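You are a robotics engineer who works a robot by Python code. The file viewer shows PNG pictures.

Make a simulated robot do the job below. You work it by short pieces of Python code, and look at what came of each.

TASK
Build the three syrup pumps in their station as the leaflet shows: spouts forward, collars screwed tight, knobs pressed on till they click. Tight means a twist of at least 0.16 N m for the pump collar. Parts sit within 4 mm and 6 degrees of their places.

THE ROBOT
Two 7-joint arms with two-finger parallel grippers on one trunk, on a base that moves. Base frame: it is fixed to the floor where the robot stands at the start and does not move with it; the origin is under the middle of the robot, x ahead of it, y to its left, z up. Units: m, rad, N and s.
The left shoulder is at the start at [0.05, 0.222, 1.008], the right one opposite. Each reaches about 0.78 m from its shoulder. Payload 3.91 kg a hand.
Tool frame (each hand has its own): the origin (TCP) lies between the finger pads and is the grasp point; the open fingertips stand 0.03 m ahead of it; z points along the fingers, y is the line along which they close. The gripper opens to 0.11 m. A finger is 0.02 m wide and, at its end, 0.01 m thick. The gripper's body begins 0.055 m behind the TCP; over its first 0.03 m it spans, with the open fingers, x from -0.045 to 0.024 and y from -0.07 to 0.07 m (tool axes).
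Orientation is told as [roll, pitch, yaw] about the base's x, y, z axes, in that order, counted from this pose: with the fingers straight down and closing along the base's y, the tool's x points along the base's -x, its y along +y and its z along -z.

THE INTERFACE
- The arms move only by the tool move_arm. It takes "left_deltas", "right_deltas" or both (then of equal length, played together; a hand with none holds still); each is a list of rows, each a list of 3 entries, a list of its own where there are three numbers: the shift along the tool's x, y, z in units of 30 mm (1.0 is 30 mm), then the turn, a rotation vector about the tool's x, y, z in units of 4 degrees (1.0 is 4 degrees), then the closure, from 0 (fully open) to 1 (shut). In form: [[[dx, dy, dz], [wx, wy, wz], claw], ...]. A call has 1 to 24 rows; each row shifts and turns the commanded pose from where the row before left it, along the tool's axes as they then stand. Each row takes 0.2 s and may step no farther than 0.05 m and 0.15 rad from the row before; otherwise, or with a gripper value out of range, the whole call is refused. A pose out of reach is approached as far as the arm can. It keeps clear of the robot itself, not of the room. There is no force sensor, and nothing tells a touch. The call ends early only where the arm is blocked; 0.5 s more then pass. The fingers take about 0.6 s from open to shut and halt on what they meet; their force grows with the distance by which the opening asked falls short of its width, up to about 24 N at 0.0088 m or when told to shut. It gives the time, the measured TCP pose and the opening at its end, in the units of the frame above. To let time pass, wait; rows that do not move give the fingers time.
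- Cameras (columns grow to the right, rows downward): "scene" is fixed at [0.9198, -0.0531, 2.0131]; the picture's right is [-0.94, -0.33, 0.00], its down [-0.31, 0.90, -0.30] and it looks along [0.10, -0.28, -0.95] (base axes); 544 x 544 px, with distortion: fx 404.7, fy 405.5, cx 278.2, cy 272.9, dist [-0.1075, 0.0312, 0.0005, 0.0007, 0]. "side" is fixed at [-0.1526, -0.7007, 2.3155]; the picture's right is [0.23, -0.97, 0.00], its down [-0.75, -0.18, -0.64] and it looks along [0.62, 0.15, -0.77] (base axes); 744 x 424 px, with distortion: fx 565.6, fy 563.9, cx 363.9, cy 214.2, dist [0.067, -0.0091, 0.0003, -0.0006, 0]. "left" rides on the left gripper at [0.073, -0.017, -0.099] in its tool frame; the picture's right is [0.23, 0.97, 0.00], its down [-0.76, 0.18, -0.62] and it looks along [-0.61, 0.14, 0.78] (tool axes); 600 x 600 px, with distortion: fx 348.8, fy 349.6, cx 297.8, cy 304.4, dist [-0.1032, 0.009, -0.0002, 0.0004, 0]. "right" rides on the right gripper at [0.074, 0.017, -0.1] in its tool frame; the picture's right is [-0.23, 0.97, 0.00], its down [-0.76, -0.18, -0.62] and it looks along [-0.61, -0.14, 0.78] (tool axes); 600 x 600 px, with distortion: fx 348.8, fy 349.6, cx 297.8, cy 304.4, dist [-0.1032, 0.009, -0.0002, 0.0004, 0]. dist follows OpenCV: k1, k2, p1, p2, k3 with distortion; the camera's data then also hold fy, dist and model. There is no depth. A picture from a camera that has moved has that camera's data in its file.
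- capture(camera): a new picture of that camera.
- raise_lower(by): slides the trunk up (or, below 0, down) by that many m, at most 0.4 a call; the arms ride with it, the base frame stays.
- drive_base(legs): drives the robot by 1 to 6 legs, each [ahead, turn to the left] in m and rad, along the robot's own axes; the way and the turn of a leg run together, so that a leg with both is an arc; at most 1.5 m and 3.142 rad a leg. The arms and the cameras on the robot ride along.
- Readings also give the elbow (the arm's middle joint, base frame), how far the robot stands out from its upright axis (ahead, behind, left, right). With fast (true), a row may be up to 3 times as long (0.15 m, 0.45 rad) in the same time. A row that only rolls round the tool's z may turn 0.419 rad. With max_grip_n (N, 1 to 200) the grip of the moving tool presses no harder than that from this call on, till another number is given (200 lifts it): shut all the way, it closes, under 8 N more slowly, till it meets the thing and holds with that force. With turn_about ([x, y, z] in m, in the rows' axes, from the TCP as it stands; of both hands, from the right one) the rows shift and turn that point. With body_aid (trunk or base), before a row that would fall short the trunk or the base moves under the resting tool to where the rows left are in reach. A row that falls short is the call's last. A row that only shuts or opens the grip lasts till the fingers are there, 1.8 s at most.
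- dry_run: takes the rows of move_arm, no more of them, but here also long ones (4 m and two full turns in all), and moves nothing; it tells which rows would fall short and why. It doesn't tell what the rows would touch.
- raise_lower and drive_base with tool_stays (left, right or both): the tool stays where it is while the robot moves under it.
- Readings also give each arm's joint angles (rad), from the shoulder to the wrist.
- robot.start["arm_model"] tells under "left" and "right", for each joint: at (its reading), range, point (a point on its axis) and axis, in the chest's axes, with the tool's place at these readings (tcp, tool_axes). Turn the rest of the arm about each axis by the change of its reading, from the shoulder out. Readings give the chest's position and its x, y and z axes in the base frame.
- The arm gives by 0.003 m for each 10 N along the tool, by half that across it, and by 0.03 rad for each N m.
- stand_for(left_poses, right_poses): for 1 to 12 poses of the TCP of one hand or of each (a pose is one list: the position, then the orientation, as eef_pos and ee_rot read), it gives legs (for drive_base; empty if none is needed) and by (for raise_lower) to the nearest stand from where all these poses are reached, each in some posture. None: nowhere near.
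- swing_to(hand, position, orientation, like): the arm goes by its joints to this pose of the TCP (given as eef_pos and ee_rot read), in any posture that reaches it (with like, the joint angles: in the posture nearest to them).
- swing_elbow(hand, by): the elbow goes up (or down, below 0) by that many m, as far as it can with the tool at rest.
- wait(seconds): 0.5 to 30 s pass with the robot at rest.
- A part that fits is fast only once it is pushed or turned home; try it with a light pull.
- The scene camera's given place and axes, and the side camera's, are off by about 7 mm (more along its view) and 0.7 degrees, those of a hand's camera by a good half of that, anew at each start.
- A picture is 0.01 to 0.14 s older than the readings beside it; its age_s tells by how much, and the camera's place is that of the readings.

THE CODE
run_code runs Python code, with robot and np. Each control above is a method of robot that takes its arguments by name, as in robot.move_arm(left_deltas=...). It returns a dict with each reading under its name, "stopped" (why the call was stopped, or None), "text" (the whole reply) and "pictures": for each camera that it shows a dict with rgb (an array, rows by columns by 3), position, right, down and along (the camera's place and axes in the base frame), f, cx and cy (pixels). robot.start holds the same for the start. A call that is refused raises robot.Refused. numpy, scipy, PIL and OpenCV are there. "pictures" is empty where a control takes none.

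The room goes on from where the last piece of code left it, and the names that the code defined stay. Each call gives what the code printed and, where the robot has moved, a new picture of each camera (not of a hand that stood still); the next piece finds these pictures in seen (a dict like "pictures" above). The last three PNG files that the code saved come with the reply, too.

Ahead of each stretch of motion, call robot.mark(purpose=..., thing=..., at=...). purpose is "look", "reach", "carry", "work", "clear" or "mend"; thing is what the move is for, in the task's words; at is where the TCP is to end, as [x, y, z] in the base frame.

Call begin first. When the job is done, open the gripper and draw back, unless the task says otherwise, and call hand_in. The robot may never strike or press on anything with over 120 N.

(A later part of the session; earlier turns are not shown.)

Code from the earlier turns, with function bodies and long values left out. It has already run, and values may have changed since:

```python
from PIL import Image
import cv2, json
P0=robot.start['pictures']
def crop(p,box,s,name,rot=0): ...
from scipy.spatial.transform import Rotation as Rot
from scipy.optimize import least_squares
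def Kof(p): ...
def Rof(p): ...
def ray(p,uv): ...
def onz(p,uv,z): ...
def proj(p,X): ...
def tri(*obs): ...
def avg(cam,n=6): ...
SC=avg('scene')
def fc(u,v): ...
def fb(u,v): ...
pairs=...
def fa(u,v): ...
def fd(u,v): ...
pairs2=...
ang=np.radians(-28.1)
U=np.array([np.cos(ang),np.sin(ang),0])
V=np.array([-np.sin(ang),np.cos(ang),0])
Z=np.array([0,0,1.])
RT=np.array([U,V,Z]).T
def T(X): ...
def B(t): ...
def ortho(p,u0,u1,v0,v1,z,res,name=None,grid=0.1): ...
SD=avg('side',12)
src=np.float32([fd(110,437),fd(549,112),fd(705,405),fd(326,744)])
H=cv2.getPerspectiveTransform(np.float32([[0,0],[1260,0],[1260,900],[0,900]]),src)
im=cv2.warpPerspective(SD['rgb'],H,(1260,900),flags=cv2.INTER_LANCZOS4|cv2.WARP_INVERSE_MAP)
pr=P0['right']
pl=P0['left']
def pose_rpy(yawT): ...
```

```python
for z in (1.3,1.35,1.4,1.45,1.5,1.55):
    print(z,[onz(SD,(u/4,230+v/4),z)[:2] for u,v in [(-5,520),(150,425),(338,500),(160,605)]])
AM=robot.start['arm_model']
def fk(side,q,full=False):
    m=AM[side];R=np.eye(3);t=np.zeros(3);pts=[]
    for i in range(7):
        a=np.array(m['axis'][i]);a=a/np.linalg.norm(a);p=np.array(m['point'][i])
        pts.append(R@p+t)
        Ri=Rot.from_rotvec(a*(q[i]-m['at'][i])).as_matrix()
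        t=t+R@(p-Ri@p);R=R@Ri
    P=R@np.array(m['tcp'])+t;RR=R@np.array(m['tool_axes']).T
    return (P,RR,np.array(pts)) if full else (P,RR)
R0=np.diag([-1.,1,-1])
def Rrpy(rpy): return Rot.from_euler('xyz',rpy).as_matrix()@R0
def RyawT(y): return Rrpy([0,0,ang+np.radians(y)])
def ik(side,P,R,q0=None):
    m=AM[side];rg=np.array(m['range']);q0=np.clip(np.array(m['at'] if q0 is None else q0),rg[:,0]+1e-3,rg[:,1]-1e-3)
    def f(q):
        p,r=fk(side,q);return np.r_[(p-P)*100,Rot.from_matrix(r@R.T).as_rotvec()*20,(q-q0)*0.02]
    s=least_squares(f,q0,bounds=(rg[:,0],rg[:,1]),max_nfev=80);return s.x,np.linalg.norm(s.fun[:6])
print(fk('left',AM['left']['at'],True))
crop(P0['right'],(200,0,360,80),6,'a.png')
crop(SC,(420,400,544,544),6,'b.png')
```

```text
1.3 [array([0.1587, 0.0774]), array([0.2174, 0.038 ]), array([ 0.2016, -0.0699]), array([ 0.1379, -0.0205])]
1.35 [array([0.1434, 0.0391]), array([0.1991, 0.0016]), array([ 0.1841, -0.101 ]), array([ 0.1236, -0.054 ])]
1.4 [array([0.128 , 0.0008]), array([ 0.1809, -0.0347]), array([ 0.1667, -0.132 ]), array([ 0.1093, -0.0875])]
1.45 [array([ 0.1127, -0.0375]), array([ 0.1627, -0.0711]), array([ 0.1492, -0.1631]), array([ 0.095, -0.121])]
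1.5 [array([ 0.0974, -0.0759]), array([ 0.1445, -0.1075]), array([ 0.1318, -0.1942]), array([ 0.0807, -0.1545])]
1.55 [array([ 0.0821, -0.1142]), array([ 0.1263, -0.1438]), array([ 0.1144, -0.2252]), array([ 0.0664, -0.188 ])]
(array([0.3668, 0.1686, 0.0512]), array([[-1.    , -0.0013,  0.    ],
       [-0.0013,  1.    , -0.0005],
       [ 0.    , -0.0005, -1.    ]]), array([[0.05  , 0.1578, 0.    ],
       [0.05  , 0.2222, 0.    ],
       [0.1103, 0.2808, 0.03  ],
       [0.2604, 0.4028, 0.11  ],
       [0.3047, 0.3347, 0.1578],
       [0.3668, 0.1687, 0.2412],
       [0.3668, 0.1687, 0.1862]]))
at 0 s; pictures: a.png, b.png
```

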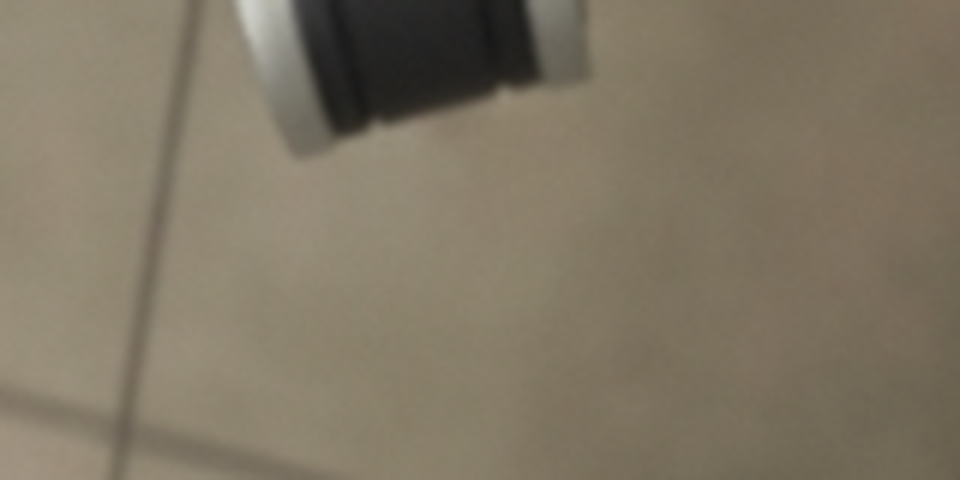

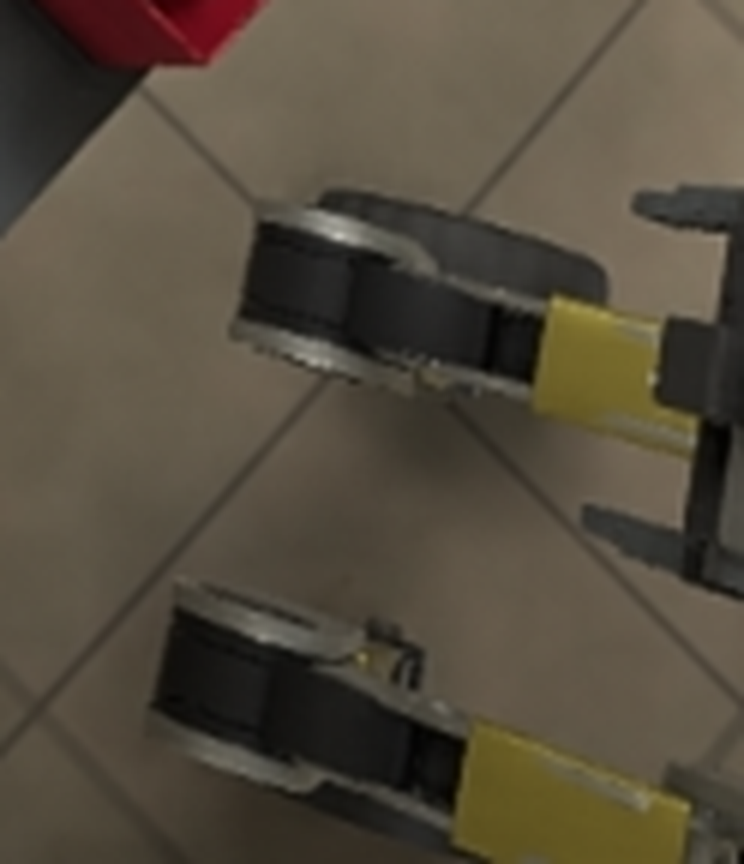

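```python
def fe(u,v): return (420+(u+.5)/6-.5,400+(v+.5)/6-.5)
print(tri((SC,fe(255,205)),(pr,(250,26))),tri((SC,fe(232,335)),(pr,(298.7,13))))
for z in (0.3,0.4,0.5,0.6,0.7): print(z,[onz(SC,fe(*a),z)[:2] for a in [(255,205),(232,335),(178,578),(150,725),(550,297),(478,720)]])
for z in (0.1,0.15,0.2): print(z,[onz(SC,fe(*a),z)[:2] for a in [(325,192),(605,275)]])
```

```text
(array([ 0.2047, -0.1597,  0.392 ]), [0.0033, 0.0033]) (array([ 0.206 , -0.0743,  0.4026]), [0.0001, 0.0001])
0.3 [array([ 0.1646, -0.1622]), array([ 0.1606, -0.0758]), array([0.1594, 0.083 ]), array([0.1553, 0.1754]), array([-0.0482, -0.1656]), array([-0.0551,  0.1085])]
0.4 [array([ 0.2087, -0.1559]), array([ 0.2049, -0.0745]), array([0.2038, 0.0751]), array([0.1999, 0.162 ]), array([ 0.0083, -0.159 ]), array([0.0018, 0.099 ])]
0.5 [array([ 0.2527, -0.1495]), array([ 0.2492, -0.0732]), array([0.2482, 0.0671]), array([0.2445, 0.1487]), array([ 0.0648, -0.1525]), array([0.0587, 0.0896])]
0.6 [array([ 0.2968, -0.1431]), array([ 0.2935, -0.0718]), array([0.2926, 0.0592]), array([0.2892, 0.1354]), array([ 0.1213, -0.1459]), array([0.1156, 0.0802])]
0.7 [array([ 0.3409, -0.1367]), array([ 0.3378, -0.0705]), array([0.337 , 0.0512]), array([0.3338, 0.122 ]), array([ 0.1778, -0.1393]), array([0.1725, 0.0707])]
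0.1 [array([ 0.0258, -0.2007]), array([-0.2004, -0.2073])]
0.15 [array([ 0.0492, -0.1968]), array([-0.1711, -0.2033])]
0.2 [array([ 0.0726, -0.193 ]), array([-0.1418, -0.1992])]
at 0 s; pictures: none, as the robot has not moved
```

```python
def pose(r,side): return np.array(r[side+'_eef_pos']),Rrpy(r[side+'_ee_rot'])
from PIL import ImageDraw
def show(p,box,s,name=None,lines=(),pts=(),gain=1.0,ticks=True):
    a=p['rgb'].astype(float)
    if gain!=1: a=255*(a/255)**(1/gain)
    im=Image.fromarray(a.clip(0,255).astype(np.uint8)).crop(box);im=im.resize((int(im.width*s),int(im.height*s)),Image.BICUBIC);d=ImageDraw.Draw(im)
    f=lambda uv:((uv[0]-box[0]+.5)*s-.5,(uv[1]-box[1]+.5)*s-.5)
    for L in lines: d.line([f(x) for x in proj(p,L)],fill=(255,0,255),width=1)
    for X in pts:
        x,y=f(proj(p,X)[0]);d.line([x-6,y,x+6,y],fill=(0,255,255));d.line([x,y-6,x,y+6],fill=(0,255,255))
    if ticks:
        st=10 if s>=4 else (20 if s>=2.5 else 50)
        for u in range((box[0]//st+1)*st,box[2],st):
            x,_=f((u,0));d.line([x,0,x,6],fill=(255,255,0));d.text((x+2,6),str(u),fill=(255,255,0))
        for v in range((box[1]//st+1)*st,box[3],st):
            _,y=f((0,v));d.line([0,y,6,y],fill=(255,255,0));d.text((8,y-5),str(v),fill=(255,255,0))
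    if name: im.save(name)
    return im
def hcat(ims,name):
    W=sum(i.width for i in ims);Hh=max(i.height for i in ims);o=Image.new('RGB',(W,Hh));x=0
    for i in ims:o.paste(i,(x,0));x+=i.width
    o.save(name)
def fingerlines(P,R,op):
    L=[]
    for s in(-1,1):
        y=s*op/2
        L.append([P+R@np.array(x) for x in[(.01,y,-.02),(.01,y,.03),(-.01,y,.03),(-.01,y,-.02)]])
        L.append([P+R@np.array(x) for x in[(.01,y,.03),(.01,y+s*.01,.03),(.01,y+s*.01,-.02)]])
    return L
for side,nm,boxes in(('left','a.png',[(50,185,190,345),(380,240,520,400)]),('right','b.png',[(80,235,220,395),(410,165,550,325)])):
    p=avg(side,4);P,R=pose(robot.start,side)
    print(side,R.T@(p['position']-P),(R.T@Rof(p)).T)
    hcat([show(p,b,5,lines=fingerlines(P,R,0.11),gain=1.6) for b in boxes],nm)
```

```text
left [ 0.072  -0.0164 -0.0975] [[ 0.228   0.9737  0.0016]
 [-0.7612  0.1793 -0.6233]
 [-0.6071  0.1409  0.782 ]]
right [ 0.0741  0.0169 -0.0982] [[-0.2283  0.9736 -0.0001]
 [-0.7611 -0.1786 -0.6236]
 [-0.6072 -0.1423  0.7817]]
at 0 s; pictures: a.png, b.png
```

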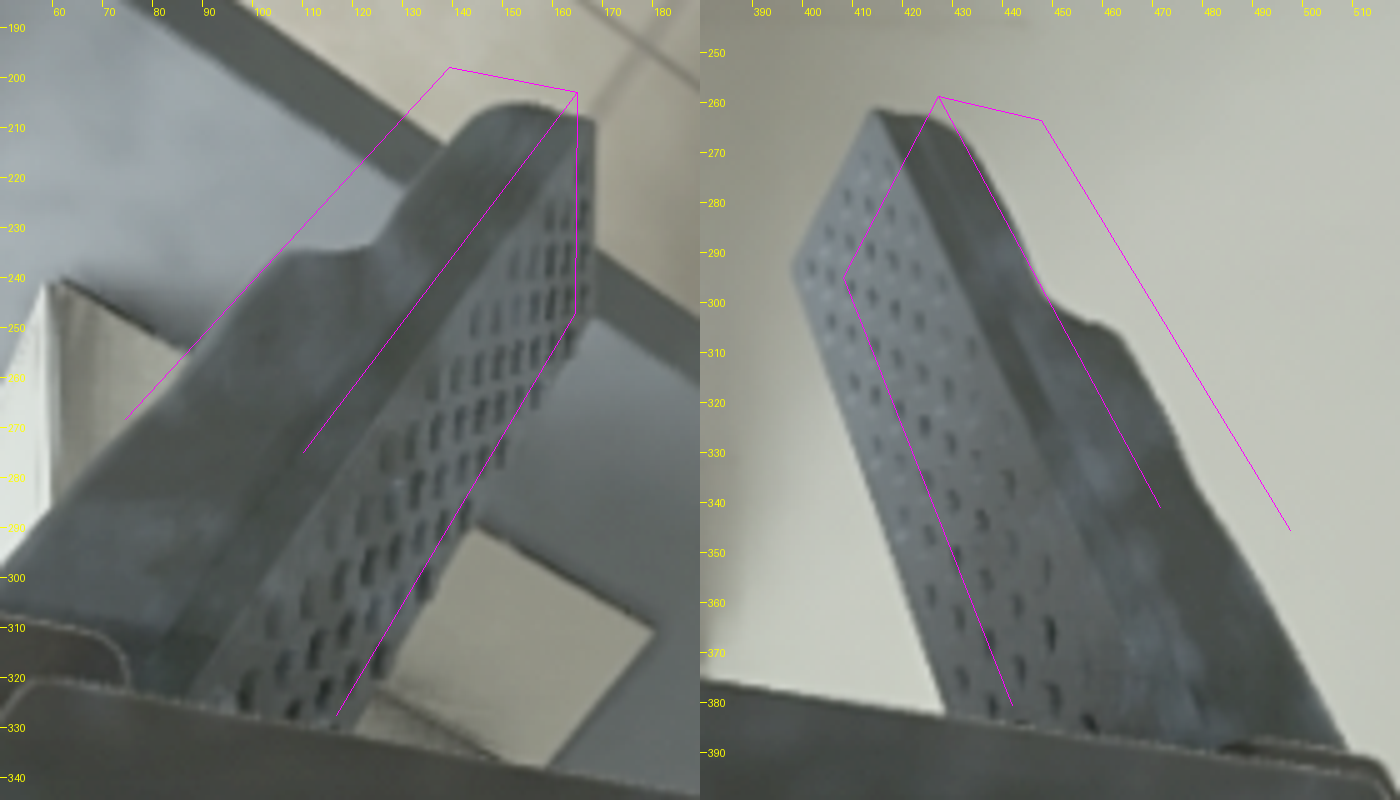

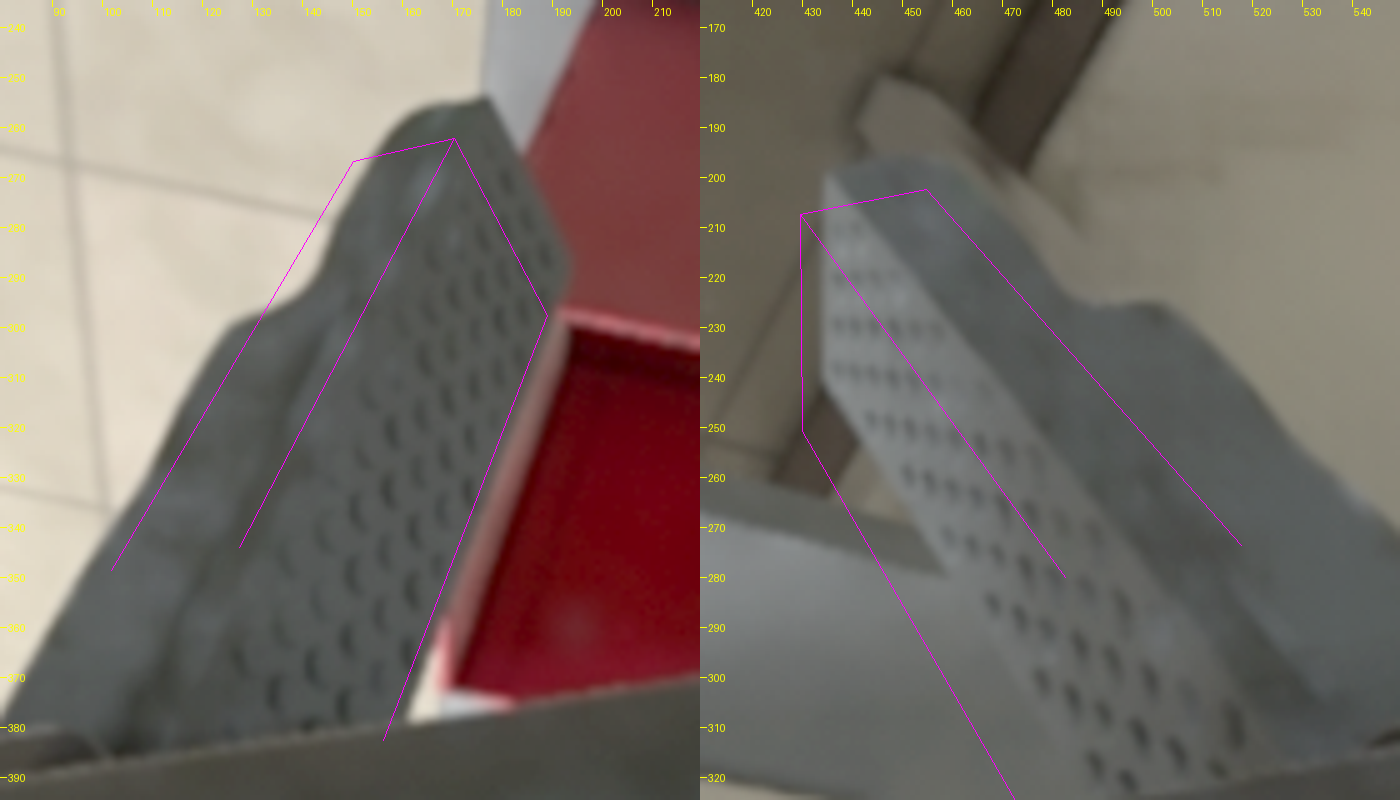

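```python
from scipy.spatial.transform import Slerp
LOG=[]
ST={'r':robot.start,'claw':{'left':0.,'right':0.}}
def upd(r,quiet=False):
    if 'left_eef_pos' in r: ST['r']=r
    if not quiet: rep()
    if r.get('stopped'): print('STOPPED',r['stopped']);print(r['text'])
    return r
def yawT(R): 
    x=-T(R[:,0]);return np.degrees(np.arctan2(x[1],x[0]))
def rep():
    r=ST['r']
    for s in('left','right'):
        P,R=pose(r,s);print(s,'T',T(P),'yaw %.1f'%yawT(R),'zaxis',T(R[:,2]),'op',r[s+'_opening'],'elb',T(r[s+'_elbow']),'q',r[s+'_joint angles'])
    b=r['robot x, y, heading'];print('t',r['t'],'baseT',T([b[0],b[1],0])[:2],'head %.1f'%np.degrees(b[2]-ang),'chest z',r['chest position'][2],'out',r['stands out'])
def cur(side):
    P,R=pose(ST['r'],side);return T(P),RT.T@R
def RY(yaw,tilt=0,roll=0):
    # orientation in bench axes: yaw about z; tilt>0 leans the fingers forward (away from the camera side)
    return Rot.from_euler('z',yaw,degrees=True).as_matrix()@Rot.from_euler('y',-tilt,degrees=True).as_matrix()@Rot.from_euler('x',roll,degrees=True).as_matrix()@R0
def claw_for(op): return float(np.clip(1-op/0.11,0,1))
def dense(side,wps,rad,start=None):
    P0_,R0_=cur(side) if start is None else start
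    Ps=[P0_];Rs=[R0_];Cs=[ST['claw'][side]]
    for w in wps:
        Ps.append(np.array(w[0],float));Rs.append(Rs[-1] if len(w)<2 or w[1] is None else w[1]);Cs.append(Cs[-1] if len(w)<3 or w[2] is None else w[2])
    n=len(Ps)-1;sl=Slerp(np.arange(n+1),Rot.from_matrix(Rs));Ps=np.array(Ps)
    L=np.linalg.norm(np.diff(Ps,axis=0),axis=1)+1e-9
    ts=np.linspace(0,n,200*n+1);P=np.stack([np.interp(ts,np.arange(n+1),Ps[:,k]) for k in range(3)],1)
    for i in range(1,n):
        rr=rad[i-1] if hasattr(rad,'__len__') else rad
        a=min(rr/L[i-1],.5);b=min(rr/L[i],.5)
        m=(ts>=i-a)&(ts<=i+b)
        if a+b<1e-6: continue
        s=((ts[m]-(i-a))/(a+b))[:,None]
        A=Ps[i]+(Ps[i-1]-Ps[i])*a;C=Ps[i]+(Ps[i+1]-Ps[i])*b
        P[m]=(1-s)**2*A+2*s*(1-s)*Ps[i]+s*s*C
    return P,sl(ts),np.interp(ts,np.arange(n+1),Cs)
def cost(P,R,v,w):
    dp=np.linalg.norm(np.diff(P,axis=0),axis=1)/v;dr=(R[:-1].inv()*R[1:]).magnitude()/w
    return np.r_[0,np.cumsum(np.maximum(dp,dr)+1e-7)]
def prof(n):
    v=np.ones(n)
    if n>=3: v[0]=.55;v[-1]=.4
    if n>=6: v[-2]=.75;v[-1]=.3
    return np.r_[0,np.cumsum(v)]
def mkrows(P,R,C,c,n):
    s=prof(n);s=s/s[-1]*c[-1];ix=np.interp(s,c,np.arange(len(c)))
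    Pq=np.stack([np.interp(ix,np.arange(len(c)),P[:,k]) for k in range(3)],1);Rq=Slerp(np.arange(len(c)),R)(np.clip(ix,0,len(c)-1));Cq=np.interp(ix,np.arange(len(c)),C)
    return [[(Rq[i].inv().apply(Pq[i+1]-Pq[i])/0.03).tolist(),((Rq[i].inv()*Rq[i+1]).as_rotvec()/np.radians(4)).tolist(),float(np.clip(Cq[i+1],0,1))] for i in range(n)]
def plan(left=None,right=None,v=0.046,w=0.14,rad=0.05,nmin=1):
    D={}
    for s,wp in(('left',left),('right',right)):
        if wp: 
            P,R,C=dense(s,wp,rad);D[s]=(P,R,C,cost(P,R,v,w))
    cm=max(d[3][-1] for d in D.values());n=nmin
    while prof(n)[-1]<cm:n+=1
    return {s+'_deltas':mkrows(*d,n) for s,d in D.items()}
def run(rows,quiet=False,**kw):
    n=len(next(iter(rows.values())));k=int(np.ceil(n/24));m=int(np.ceil(n/k))
    for i in range(0,n,m):
        r=robot.move_arm(**{a:b[i:i+m] for a,b in rows.items()},**kw)
        for a,b in rows.items(): ST['claw'][a[:-7]]=b[min(i+m,n)-1][2]
        upd(r,True)
        if r['stopped']:break
    if not quiet: rep()
    return r
def go(left=None,right=None,quiet=False,grip=None,dry=True,**kw):
    rows=plan(left,right,**kw)
    if dry:
        d=robot.dry_run(**{a:b[:24] for a,b in rows.items()})
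        ST['dry']=d['text']
        if 'short' in d['text'] and 'no row' not in d['text'].lower() and 'none' not in d['text'].lower()[:40]: print('DRY:',d['text']);raise RuntimeError('dry run short')
    return run(rows,quiet,**({'max_grip_n':grip} if grip else {}))
def grip(side,c,n=1,quiet=False,**kw): return run({side+'_deltas':[[[0,0,0],[0,0,0],c]]*n},quiet,**kw)
def mark(purpose,thing,at): robot.mark(purpose=purpose,thing=thing,at=[round(float(x),4) for x in B(at)])
def snap(side,tag='',n=3):
    p=avg(side,n);p['side']=side;p['tag']=tag;p['P'],p['R']=pose(ST['r'],side);p['op']=ST['r'][side+'_opening'];p['r']={k:v for k,v in ST['r'].items() if k not in('pictures','arm_model')}
    LOG.append(p);return p
snap('left','start');snap('right','start')
robot.mark(purpose='reach',thing='red jar',at=[0.325,-0.104,1.054])
r=upd(robot.raise_lower(by=0.19,tool_stays='both'));print(r['text'])
for a in [(1012,312),(1082,226),(1214,355),(1138,442)]: print(T(onz(SC,fa(*a),0.889)))
print(robot.dry_run(**plan(right=[([0.55,0.02,0.96],RY(0))]))['text'])
```

```text
left T [0.245  0.3224 1.0576] yaw 28.2 zaxis [-0.0005  0.0009 -1.    ] op 0.1097 elb [0.0237 0.5064 1.2218] q [1.674, 0.859, -1.508, 2.103, 1.7, -1.658, 1.253]
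right T [0.3357 0.0613 1.0518] yaw 28.1 zaxis [-0.0009  0.0018 -1.    ] op 0.1099 elb [ 0.4471 -0.2025  1.2   ] q [1.569, 0.66, -1.4, 2.196, -1.471, 1.709, -1.597]
t 3.3 baseT [-0.001   0.0032] head 28.0 chest z 1.1972 out [0.412, 0.293, 0.495, 0.451]
t: 3.3
left_eef_pos: [0.368, 0.169, 1.0576]
left_ee_rot: [0.001, 0.0, 0.001]
left_opening: 0.1097
left_joint angles: [1.674, 0.859, -1.508, 2.103, 1.7, -1.658, 1.253]
left_elbow: [0.2594, 0.4356, 1.2218]
right_eef_pos: [0.325, -0.104, 1.0518]
right_ee_rot: [0.002, 0.0, 0.0]
right_opening: 0.1099
right_joint angles: [1.569, 0.66, -1.4, 2.196, -1.471, 1.709, -1.597]
right_elbow: [0.299, -0.3892, 1.2]
trunk travel left (down, up): [-0.44, 0.042]
robot x, y, heading: [0.0006, 0.0033, -0.001]
stands out: [0.412, 0.293, 0.495, 0.451]
chest position: [-0.0001, 0.0001, 1.1972]
chest axes: [[1.0, 0.0, 0.0001], [0.0, 1.0, 0.0], [-0.0001, 0.0, 1.0]]
[0.6076 0.0586 0.889 ]
[ 0.6124 -0.0213  0.889 ]
[ 0.4892 -0.0228  0.889 ]
[0.4889 0.0596 0.889 ]
every row is in reach
at 3 s; pictures: scene, side
```

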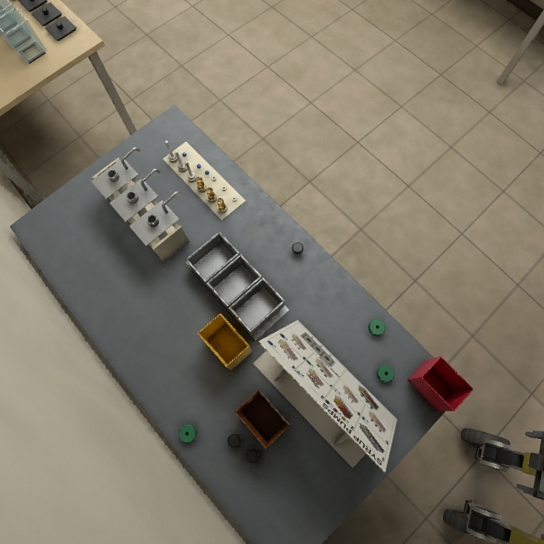

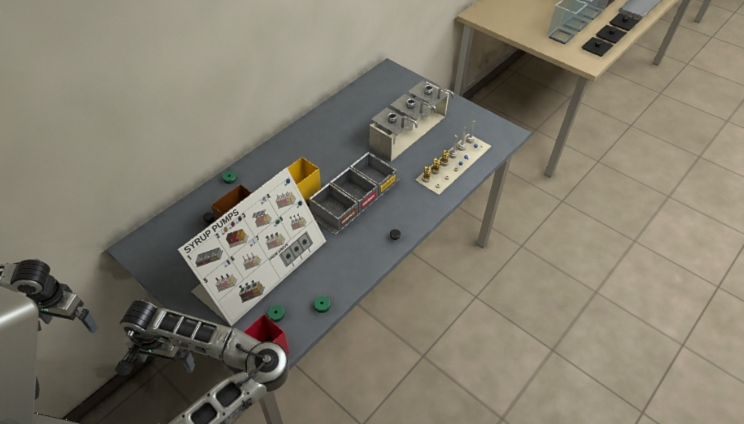

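```python
def go(left=None,right=None,quiet=False,grip=None,dry=True,**kw):
    rows=plan(left,right,**kw)
    if dry:
        d=robot.dry_run(**{a:b[:24] for a,b in rows.items()})
        if 'every row is in reach' not in d['text']: print('DRY:',d['text']);raise RuntimeError('dry run short')
    return run(rows,quiet,**({'max_grip_n':grip} if grip else {}))
mark('reach','red jar',[0.55,0.019,0.885])
go(left=[([0.373,0.256,1.12],RY(40,25))],right=[([0.535,0.022,0.965],RY(0))])
p=snap('right','red_pre')
def rectT(c,lu,lv,z,yaw=0):
    Rz=Rot.from_euler('z',yaw,degrees=True).as_matrix()
    return [B(np.array([c[0],c[1],z])+Rz@np.array([a*lu/2,b*lv/2,0])) for a,b in[(-1,-1),(1,-1),(1,1),(-1,1),(-1,-1)]]
show(p,(0,0,600,480),2,'a.png',lines=[rectT((0.55,0.019),.122,.082,0.889)],gain=1.3);
```

```text
left T [0.3718 0.2532 1.1221] yaw 40.1 zaxis [ 0.3218  0.2721 -0.9069] op 0.1097 elb [0.1392 0.4333 1.2689] q [1.819, 0.386, -1.527, 1.854, 1.395, -1.682, 1.651]
right T [0.5332 0.0213 0.9658] yaw 0.3 zaxis [-0.002 -0.003 -1.   ] op 0.1099 elb [ 0.4365 -0.2481  1.1639] q [1.403, 0.812, -1.475, 1.609, -1.686, 1.553, -1.862]
t 5.0 baseT [-0.001   0.0032] head 28.0 chest z 1.2002 out [0.531, 0.293, 0.369, 0.489]
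at 5 s; pictures: scene, right, left, side, a.png
```

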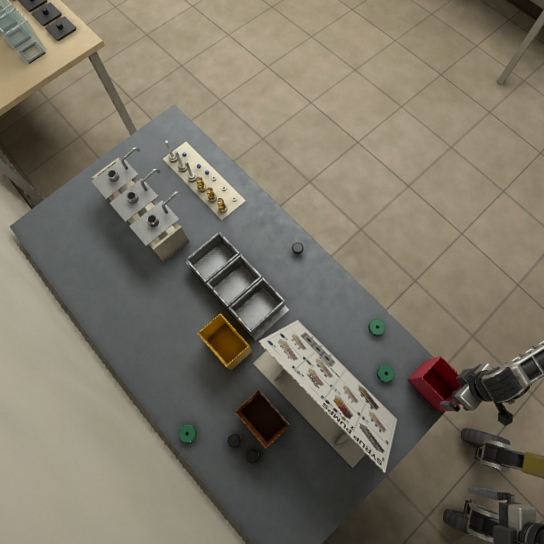

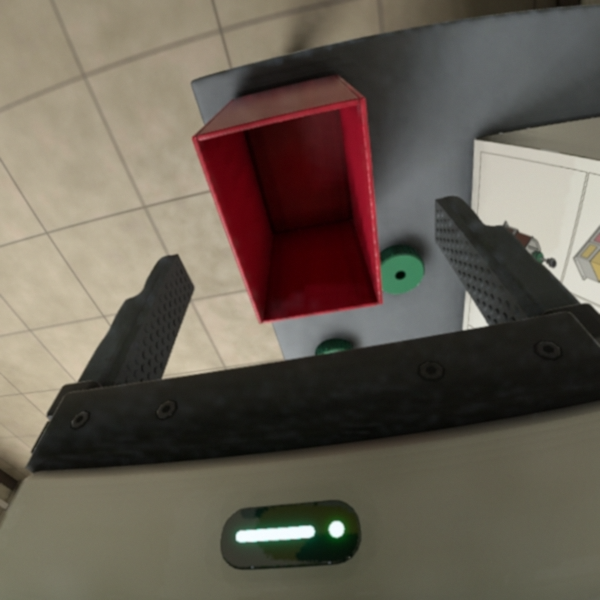

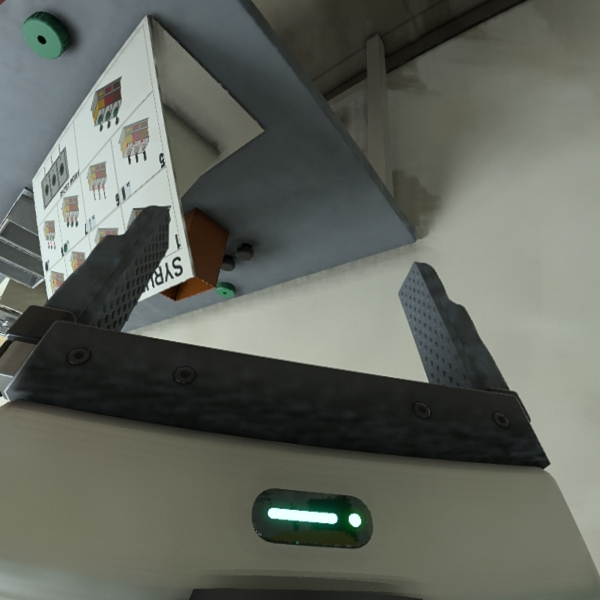

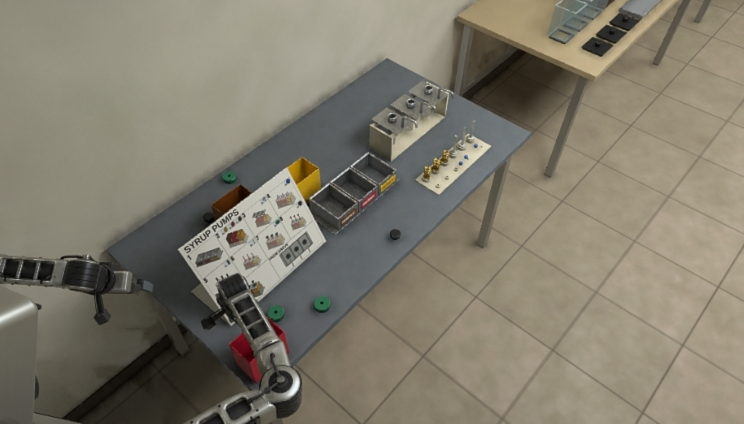

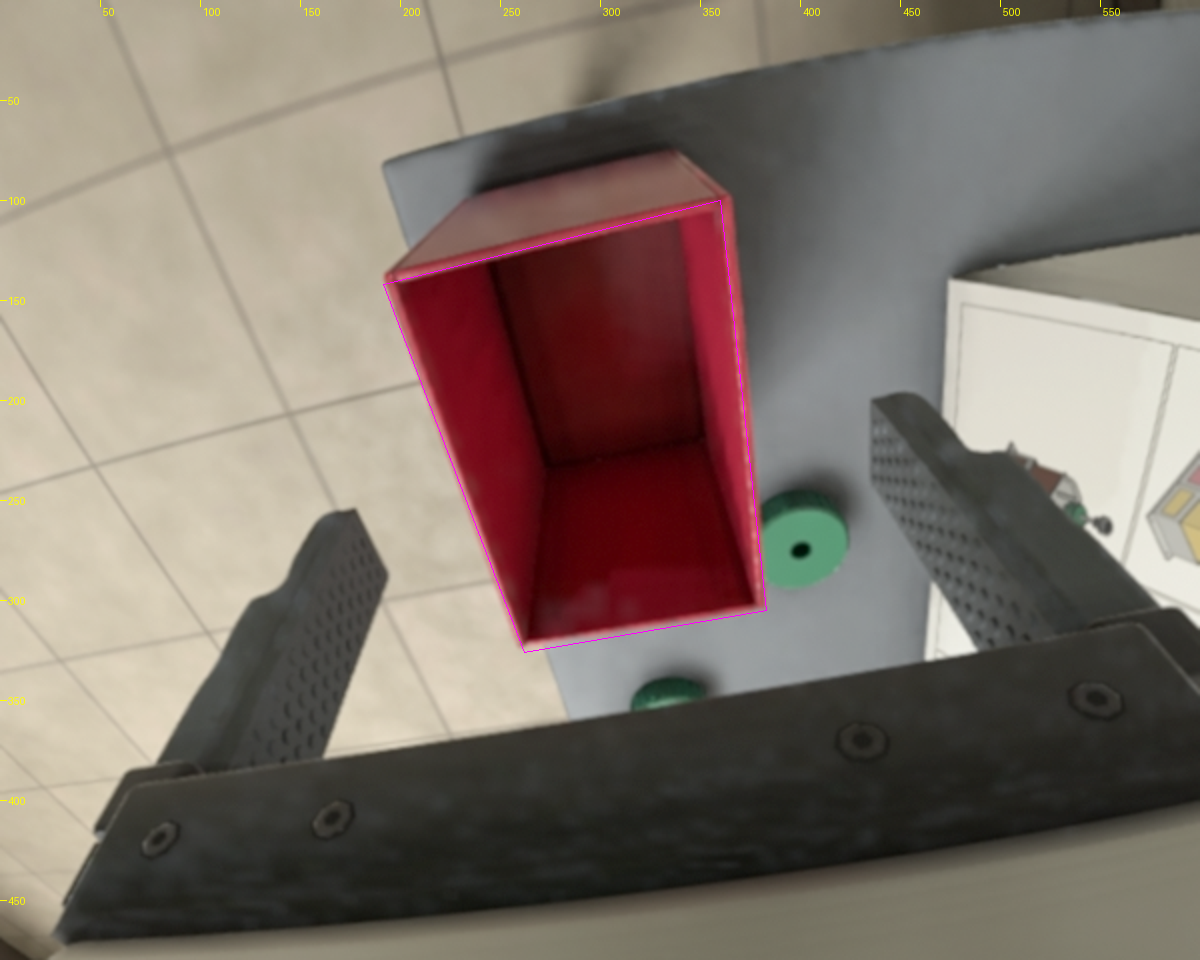

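```python
snap('left','ready')
for p in LOG: print(p['side'],p['tag'],p['R'].T@(p['position']-p['P']),Rot.from_matrix((p['R'].T@Rof(p))).as_rotvec())
NOM={'left':(np.array([0.073,-0.017,-0.099]),None),'right':(np.array([0.074,0.017,-0.1]),None)}
for s in NOM:
    ps=[p for p in LOG if p['side']==s]
    NOM[s]=(NOM[s][0],Rot.from_matrix([p['R'].T@Rof(p) for p in ps]).mean().as_matrix())
TIP={'left':[(168.7,208.6),(168.5,247.5),(414.3,261.0),(397.4,292.5)],'right':[(177,253.3),(194.2,287.3),(434.6,198.6),(433.8,240.3)]}
def toolcam(s,x):
    p=dict(LOG[0]);p['position']=NOM[s][0]+x[:3];R=NOM[s][1]@Rot.from_rotvec(x[3:6]).as_matrix();p['right'],p['down'],p['along']=R.T;return p
def tips(w=0.01,op=0.11,z=0.03): return [(w,-op/2,z),(-w,-op/2,z),(w,op/2,z),(-w,op/2,z)]
def f(x):
    o=[]
    for i,s in enumerate(('left','right')):
        c=x[6*i:6*i+6];o+=list((proj(toolcam(s,c),tips(x[12],x[13],x[14]))-TIP[s]).ravel()/0.6)+list(c[:3]/[.003,.003,.004])+list(c[3:]/0.005)
    return o+[(x[12]-.01)/.001,(x[13]-.11)/.002,(x[14]-.03)/.002]
sol=least_squares(f,np.r_[np.zeros(12),.01,.11,.03]);print(sol.x,sol.fun)
CAL={'left':sol.x[:6],'right':sol.x[6:12]}
```

```text
left start [ 0.072  -0.0164 -0.0975] [-0.5665 -0.4513  1.2861]
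right start [ 0.0741  0.0169 -0.0982] [-0.4785 -0.6035  1.7245]
right red_pre [ 0.072   0.017  -0.0998] [-0.4769 -0.6043  1.7242]
left ready [ 0.0711 -0.0162 -0.0988] [-0.5669 -0.4511  1.2847]
[ 0.004   0.0014 -0.0045 -0.0003  0.0013 -0.0005 -0.0027 -0.0029  0.0007 -0.0015 -0.0003 -0.0011  0.0094  0.1088  0.031 ] [ 0.3441 -0.0036 -0.4671 -0.0047 -0.4079 -0.629   0.6164  0.6457  1.3267  0.4638 -1.1361 -0.0504  0.2674 -0.099   0.0619 -0.0685 -0.0642  0.0912 -0.789
  0.2788  0.7809 -0.2374 -0.9141 -0.9633  0.1835 -0.3026 -0.0525 -0.2218 -0.635  -0.5819  0.4763]
at 5 s; pictures: none, as the robot has not moved
```

```python
print(ST['r']['pictures'].keys())
def tcp_of(p,s=None):
    s=s or p['side'];q=p.get('raw',p);R=Rof(q)@NOM[s][1].T;return np.array(q['position'])-R@NOM[s][0],R
def cal(p,x=None):
    s=p['side'];x=CAL[s] if x is None else x;P,R=tcp_of(p);q=dict(p);q['raw']=p.get('raw',{k:p[k] for k in('position','right','down','along')})
    q['position']=P+R@(NOM[s][0]+x[:3]);q['right'],q['down'],q['along']=(R@NOM[s][1]@Rot.from_rotvec(x[3:6]).as_matrix()).T;return q
def cur(side):
    r=ST['r'];key=(side,r['t'])
    if key not in ST:
        p=r['pictures'].get(side) if r.get('pictures') else None
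        if p is None: p=robot.capture(camera=side)['pictures'][side]
        ST[key]=tcp_of(p,side)
    P,R=ST[key];return T(P),RT.T@R
def look(side,tag='',n=3): return cal(snap(side,tag,n))
p=cal(LOG[2])
obs=[(192.3,136.5),(261.3,323.5),(383,303),(365.8,97.3)]
def fitrect(p,obs,x0,fix):
    names=['u','v','z','lu','lv','yaw'];free=[i for i,n in enumerate(names) if n not in fix]
    def g(y):
        x=np.array(x0,float);x[free]=y;return x
    s=least_squares(lambda y:(proj(p,rectT(g(y)[:2],g(y)[3],g(y)[4],g(y)[2],g(y)[5])[:4])-obs).ravel(),np.array(x0)[free]);return g(s.x),s.fun
print(fitrect(p,obs,[.55,.02,.889,.122,.082,0],['z']))
print(tri((p,(237,98)),(cal(LOG[1]),(200,232)))[0]@RT, tri((p,obs[0]),(cal(LOG[1]),(191,297)))[0]@RT,tri((p,obs[3]),(cal(LOG[1]),(258,309)))[0]@RT)
print('table corner',tri((p,(191,81)),(cal(LOG[1]),(180,212)))[0]@RT,'collar hole',tri((p,(400,274.5)),(cal(LOG[1]),(262.5,356.5)))[0]@RT)
print(cur('right'),cur('left'))
```

```text
dict_keys([])
(array([ 0.551 ,  0.0171,  0.889 ,  0.1211,  0.0825, -0.8914]), array([ 0.635 ,  0.3514, -0.8033, -0.4345,  0.5962,  0.6271, -0.4415, -0.4663]))
[ 0.4899 -0.0245  0.7572] [ 0.487  -0.0141  0.8931] [0.4926 0.0596 0.8798]
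table corner [ 0.469  -0.0534  0.7572] collar hole [0.6772 0.0914 0.7711]
(array([0.5352, 0.0212, 0.9656]), array([[-1.    , -0.0054, -0.0023],
       [-0.0054,  1.    , -0.0037],
       [ 0.0023, -0.0037, -1.    ]])) (array([0.3727, 0.2549, 1.1227]), array([[-0.6934, -0.6446,  0.3219],
       [-0.5843,  0.7645,  0.2721],
       [-0.4215,  0.0006, -0.9068]]))
at 5 s; pictures: none, as the robot has not moved
```

```python
go(right=[([0.551,0.017,0.93],RY(-0.5)),([0.551,0.017,0.897],RY(-0.5))],v=0.03,rad=0.02)
grip('right',1.0)
p=look('right','red_grip');print(cur('right'))
show(p,(0,0,600,480),2,'a.png',lines=[rectT((0.551,0.017),.121,.0825,0.889,-.5)],gain=1.3);
```

```text
left T [0.3716 0.2531 1.122 ] yaw 40.1 zaxis [ 0.3208  0.2705 -0.9077] op 0.1097 elb [0.1392 0.4333 1.2689] q [1.817, 0.387, -1.525, 1.855, 1.395, -1.681, 1.651]
right T [0.5497 0.0188 0.899 ] yaw -0.6 zaxis [ 0.006   0.0019 -1.    ] op 0.1099 elb [ 0.4332 -0.2414  1.1372] q [1.288, 0.78, -1.517, 1.497, -1.766, 1.407, -1.911]
t 6.2 baseT [-0.001   0.0032] head 28.0 chest z 1.2002 out [0.541, 0.293, 0.369, 0.481]
left T [0.3716 0.2531 1.1221] yaw 40.1 zaxis [ 0.3229  0.2736 -0.906 ] op 0.1097 elb [0.1392 0.4333 1.2689] q [1.819, 0.387, -1.525, 1.855, 1.395, -1.681, 1.651]
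right T [0.5499 0.0192 0.8988] yaw -0.8 zaxis [ 0.0051  0.0039 -1.    ] op 0.0856 elb [ 0.4332 -0.2414  1.1372] q [1.286, 0.778, -1.517, 1.496, -1.766, 1.407, -1.909]
t 7.3 baseT [-0.001   0.0032] head 28.0 chest z 1.2002 out [0.541, 0.293, 0.369, 0.481]
(array([0.5501, 0.0184, 0.8993]), array([[-0.9999,  0.0117,  0.0057],
       [ 0.0117,  0.9999,  0.0043],
       [-0.0056,  0.0044, -1.    ]]))
at 7 s; pictures: scene, right, side, a.png
```

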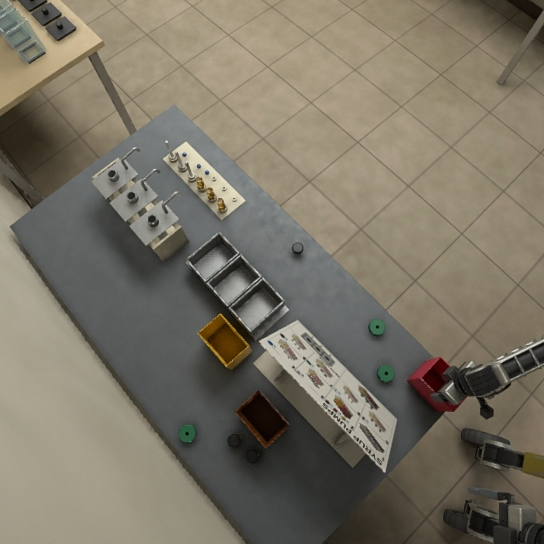

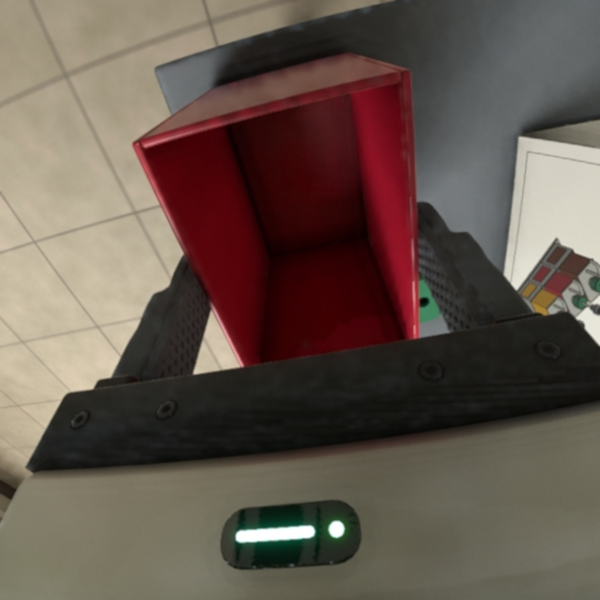

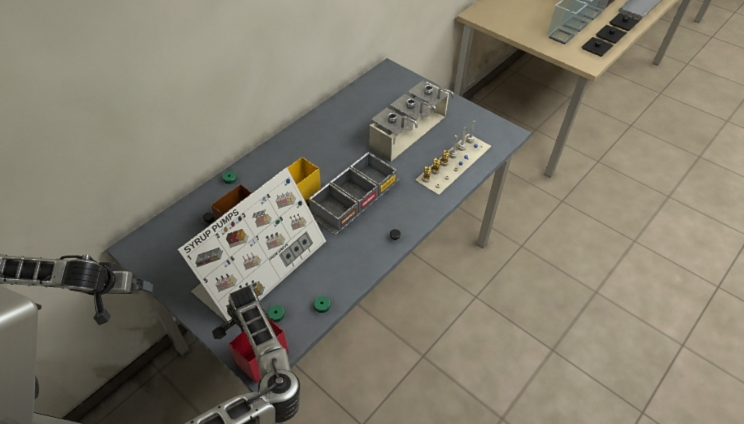

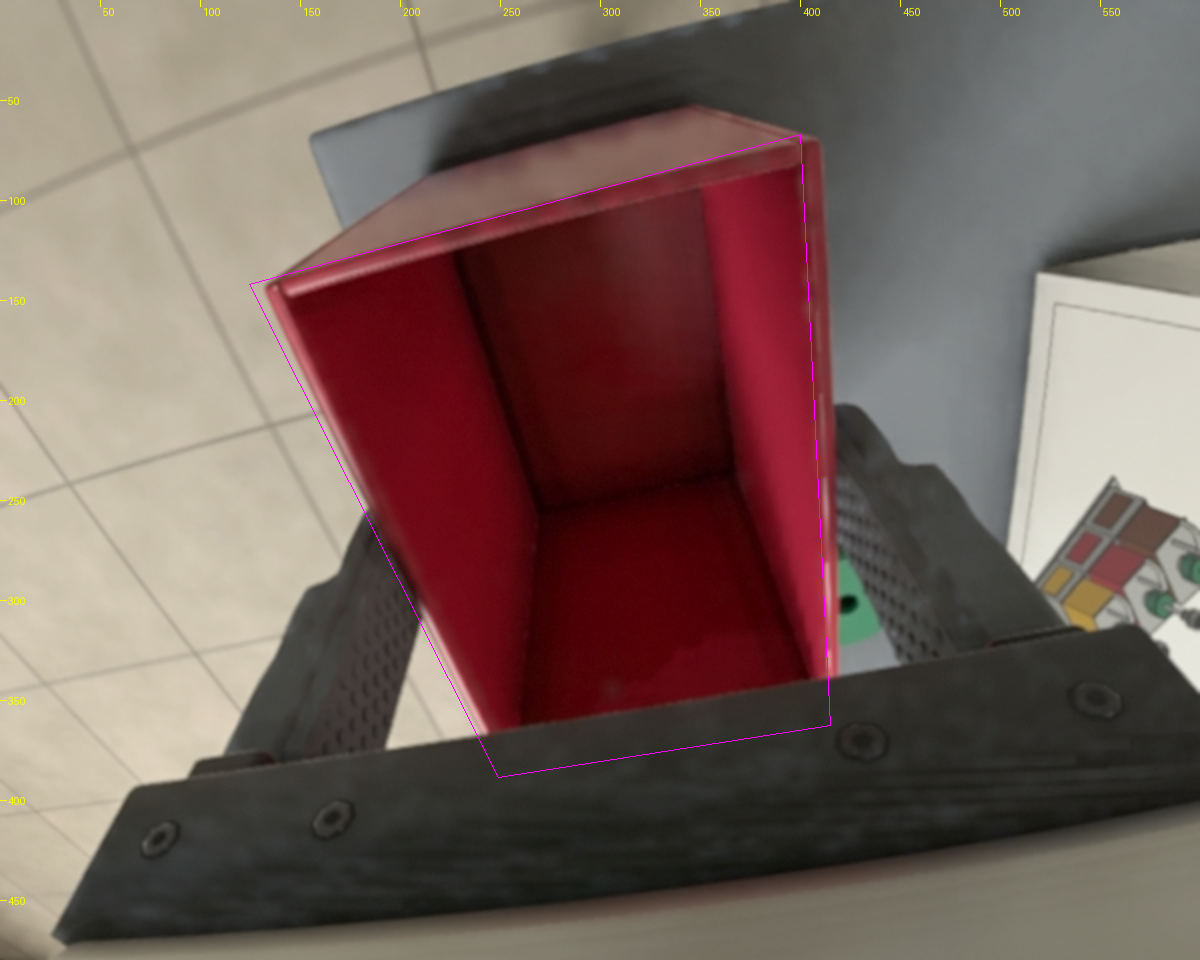

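```python
p1=cal(LOG[2]);p2=cal(LOG[-1])
a=hcat([show(p2,(115,115,175,175),8,gain=1.4),show(p2,(375,45,435,105),8,gain=1.4),show(p1,(175,110,235,170),8,gain=1.4)],'a.png')
print(T(tri((p1,obs[0]),(p2,(132.5,143)))[0]),T(tri((p1,obs[3]),(p2,(410,70)))[0]))
for lv in (.083,.086,.088):
    print(fitrect(p1,obs,[.55,.02,.889,.122,lv,0],['lv'])[0])
for z in (.878,.882,.886,.89):
    A=T(onz(p2,(132.5,143),z));C=T(onz(p2,(410,70),z));print(z,A,C,np.linalg.norm(A-C))
print(T(tri((p1,(191,81)),(p2,(155,67)))[0]),T(tri((p1,(400,274.5)),(p2,(424,301.5)))[0]),T(tri((p1,(474.5,139.5)),(p2,(519,136)))[0]))
```

```text
[ 0.4921 -0.028   0.8754] [0.49   0.0579 0.9016]
[ 0.5516  0.017   0.8879  0.1219  0.083  -0.8914]
[ 0.5547  0.0164  0.8815  0.1263  0.086  -0.8914]
[ 0.5568  0.0159  0.8773  0.1292  0.088  -0.8914]
0.878 [ 0.4924 -0.0269  0.878 ] [0.4935 0.0642 0.878 ] 0.09118307860032843
0.882 [ 0.4919 -0.0249  0.882 ] [0.493  0.0632 0.882 ] 0.0881504333971262
0.886 [ 0.4914 -0.023   0.886 ] [0.4925 0.0622 0.886 ] 0.08511778819392392
0.89 [ 0.491 -0.021  0.89 ] [0.492  0.0611 0.89  ] 0.08208514299072169
[ 0.4691 -0.0552  0.7489] [0.6631 0.0884 0.79  ] [0.5576 0.1598 0.7701]
at 7 s; pictures: a.png
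```

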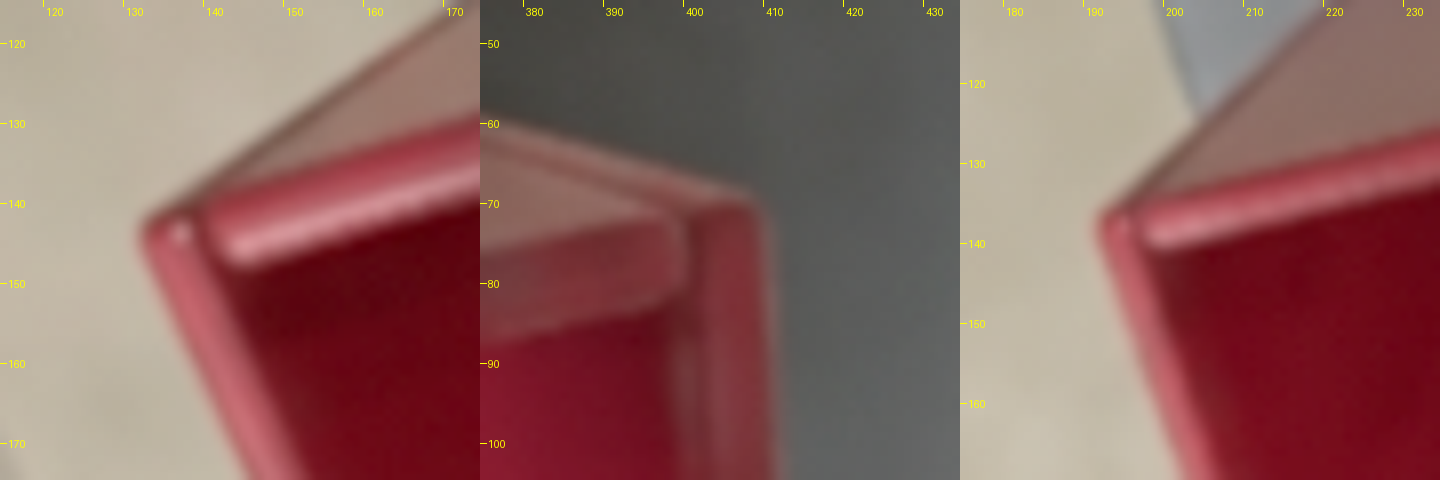

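```python
mark('carry','red jar',[0.406,-0.123,1.06])
go(right=[([0.55,0.018,0.97],RY(0)),([0.406,-0.123,1.06],RY(28))],rad=0.06)
p=look('right','red_carry')
def simdrive(b,legs,step=0.02):
    u,v,h=b;o=[]
    for d,t in legs:
        n=int(max(abs(d)/step,abs(t)/0.1,1))
        for i in range(n):
            h+=t/n/2;u+=d/n*np.cos(h);v+=d/n*np.sin(h);h+=t/n/2;o.append((u,v,h))
    return np.array(o)
def baseT():
    b=ST['r']['robot x, y, heading'];t=T([b[0],b[1],0]);return t[0],t[1],b[2]-ang
def rel(X):
    u,v,h=baseT();return Rot.from_euler('z',-h).apply(np.array(X)-[u,v,0])
def sweep(legs,extra={}):
    tr=simdrive(baseT(),legs);r=ST['r']
    pts={k:rel(T(r[k])) for k in('left_eef_pos','right_eef_pos','left_elbow','right_elbow')};pts.update(extra)
    print('end',tr[-1,:2],np.degrees(tr[-1,2]));out={}
    for k,X in pts.items():
        W=np.stack([tr[:,0]+X[0]*np.cos(tr[:,2])-X[1]*np.sin(tr[:,2]),tr[:,1]+X[0]*np.sin(tr[:,2])+X[1]*np.cos(tr[:,2])],1);out[k]=W
        print(k,np.array(X),'max v %.3f'%W[:,1].max(),'min dist to front-left leg %.3f'%np.linalg.norm(W-[.5,0.005],axis=1).min(),'end',W[-1])
    return out
BODY={'rw':(0.15,-0.22,0),'lw':(0.15,0.22,0),'rb':(-0.293,-0.2,0),'lb':(-0.293,0.2,0)}
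legs=[[0,np.radians(49)],[0.305*np.radians(87),np.radians(-87)]]
o=sweep(legs,BODY)
```

```text
left T [0.3717 0.2533 1.122 ] yaw 40.1 zaxis [ 0.3209  0.2718 -0.9073] op 0.1097 elb [0.1392 0.4333 1.2689] q [1.819, 0.387, -1.525, 1.855, 1.395, -1.681, 1.651]
right T [ 0.4066 -0.1232  1.0619] yaw 27.9 zaxis [-0.0067 -0.0024 -1.    ] op 0.0856 elb [ 0.3433 -0.404   1.1996] q [1.504, 1.424, -1.283, 2.325, -1.417, 1.742, -2.224]
t 9.4 baseT [-0.001   0.0032] head 28.0 chest z 1.2002 out [0.482, 0.293, 0.369, 0.578]
end [0.349  0.2353] -9.957295779512998
left_eef_pos [0.4466 0.0455 1.122 ] max v 0.502 min dist to front-left leg 0.327 end [0.7967 0.2029]
right_eef_pos [ 0.3003 -0.3032  1.0619] max v 0.228 min dist to front-left leg 0.075 end [ 0.5924 -0.1153]
left_elbow [0.326  0.3137 1.2689] max v 0.634 min dist to front-left leg 0.532 end [0.7243 0.4879]
right_elbow [ 0.1124 -0.5213  1.1996] max v -0.004 min dist to front-left leg 0.033 end [ 0.3696 -0.2976]
rw [ 0.15 -0.22  0.  ] max v 0.107 min dist to front-left leg 0.043 end [ 0.4587 -0.0074]
lw [0.15 0.22 0.  ] max v 0.481 min dist to front-left leg 0.422 end [0.5348 0.426 ]
rb [-0.293 -0.2    0.   ] max v 0.089 min dist to front-left leg 0.482 end [0.0258 0.0889]
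lb [-0.293  0.2    0.   ] max v 0.483 min dist to front-left leg 0.626 end [0.095  0.4829]
at 9 s; pictures: scene, right, side
```

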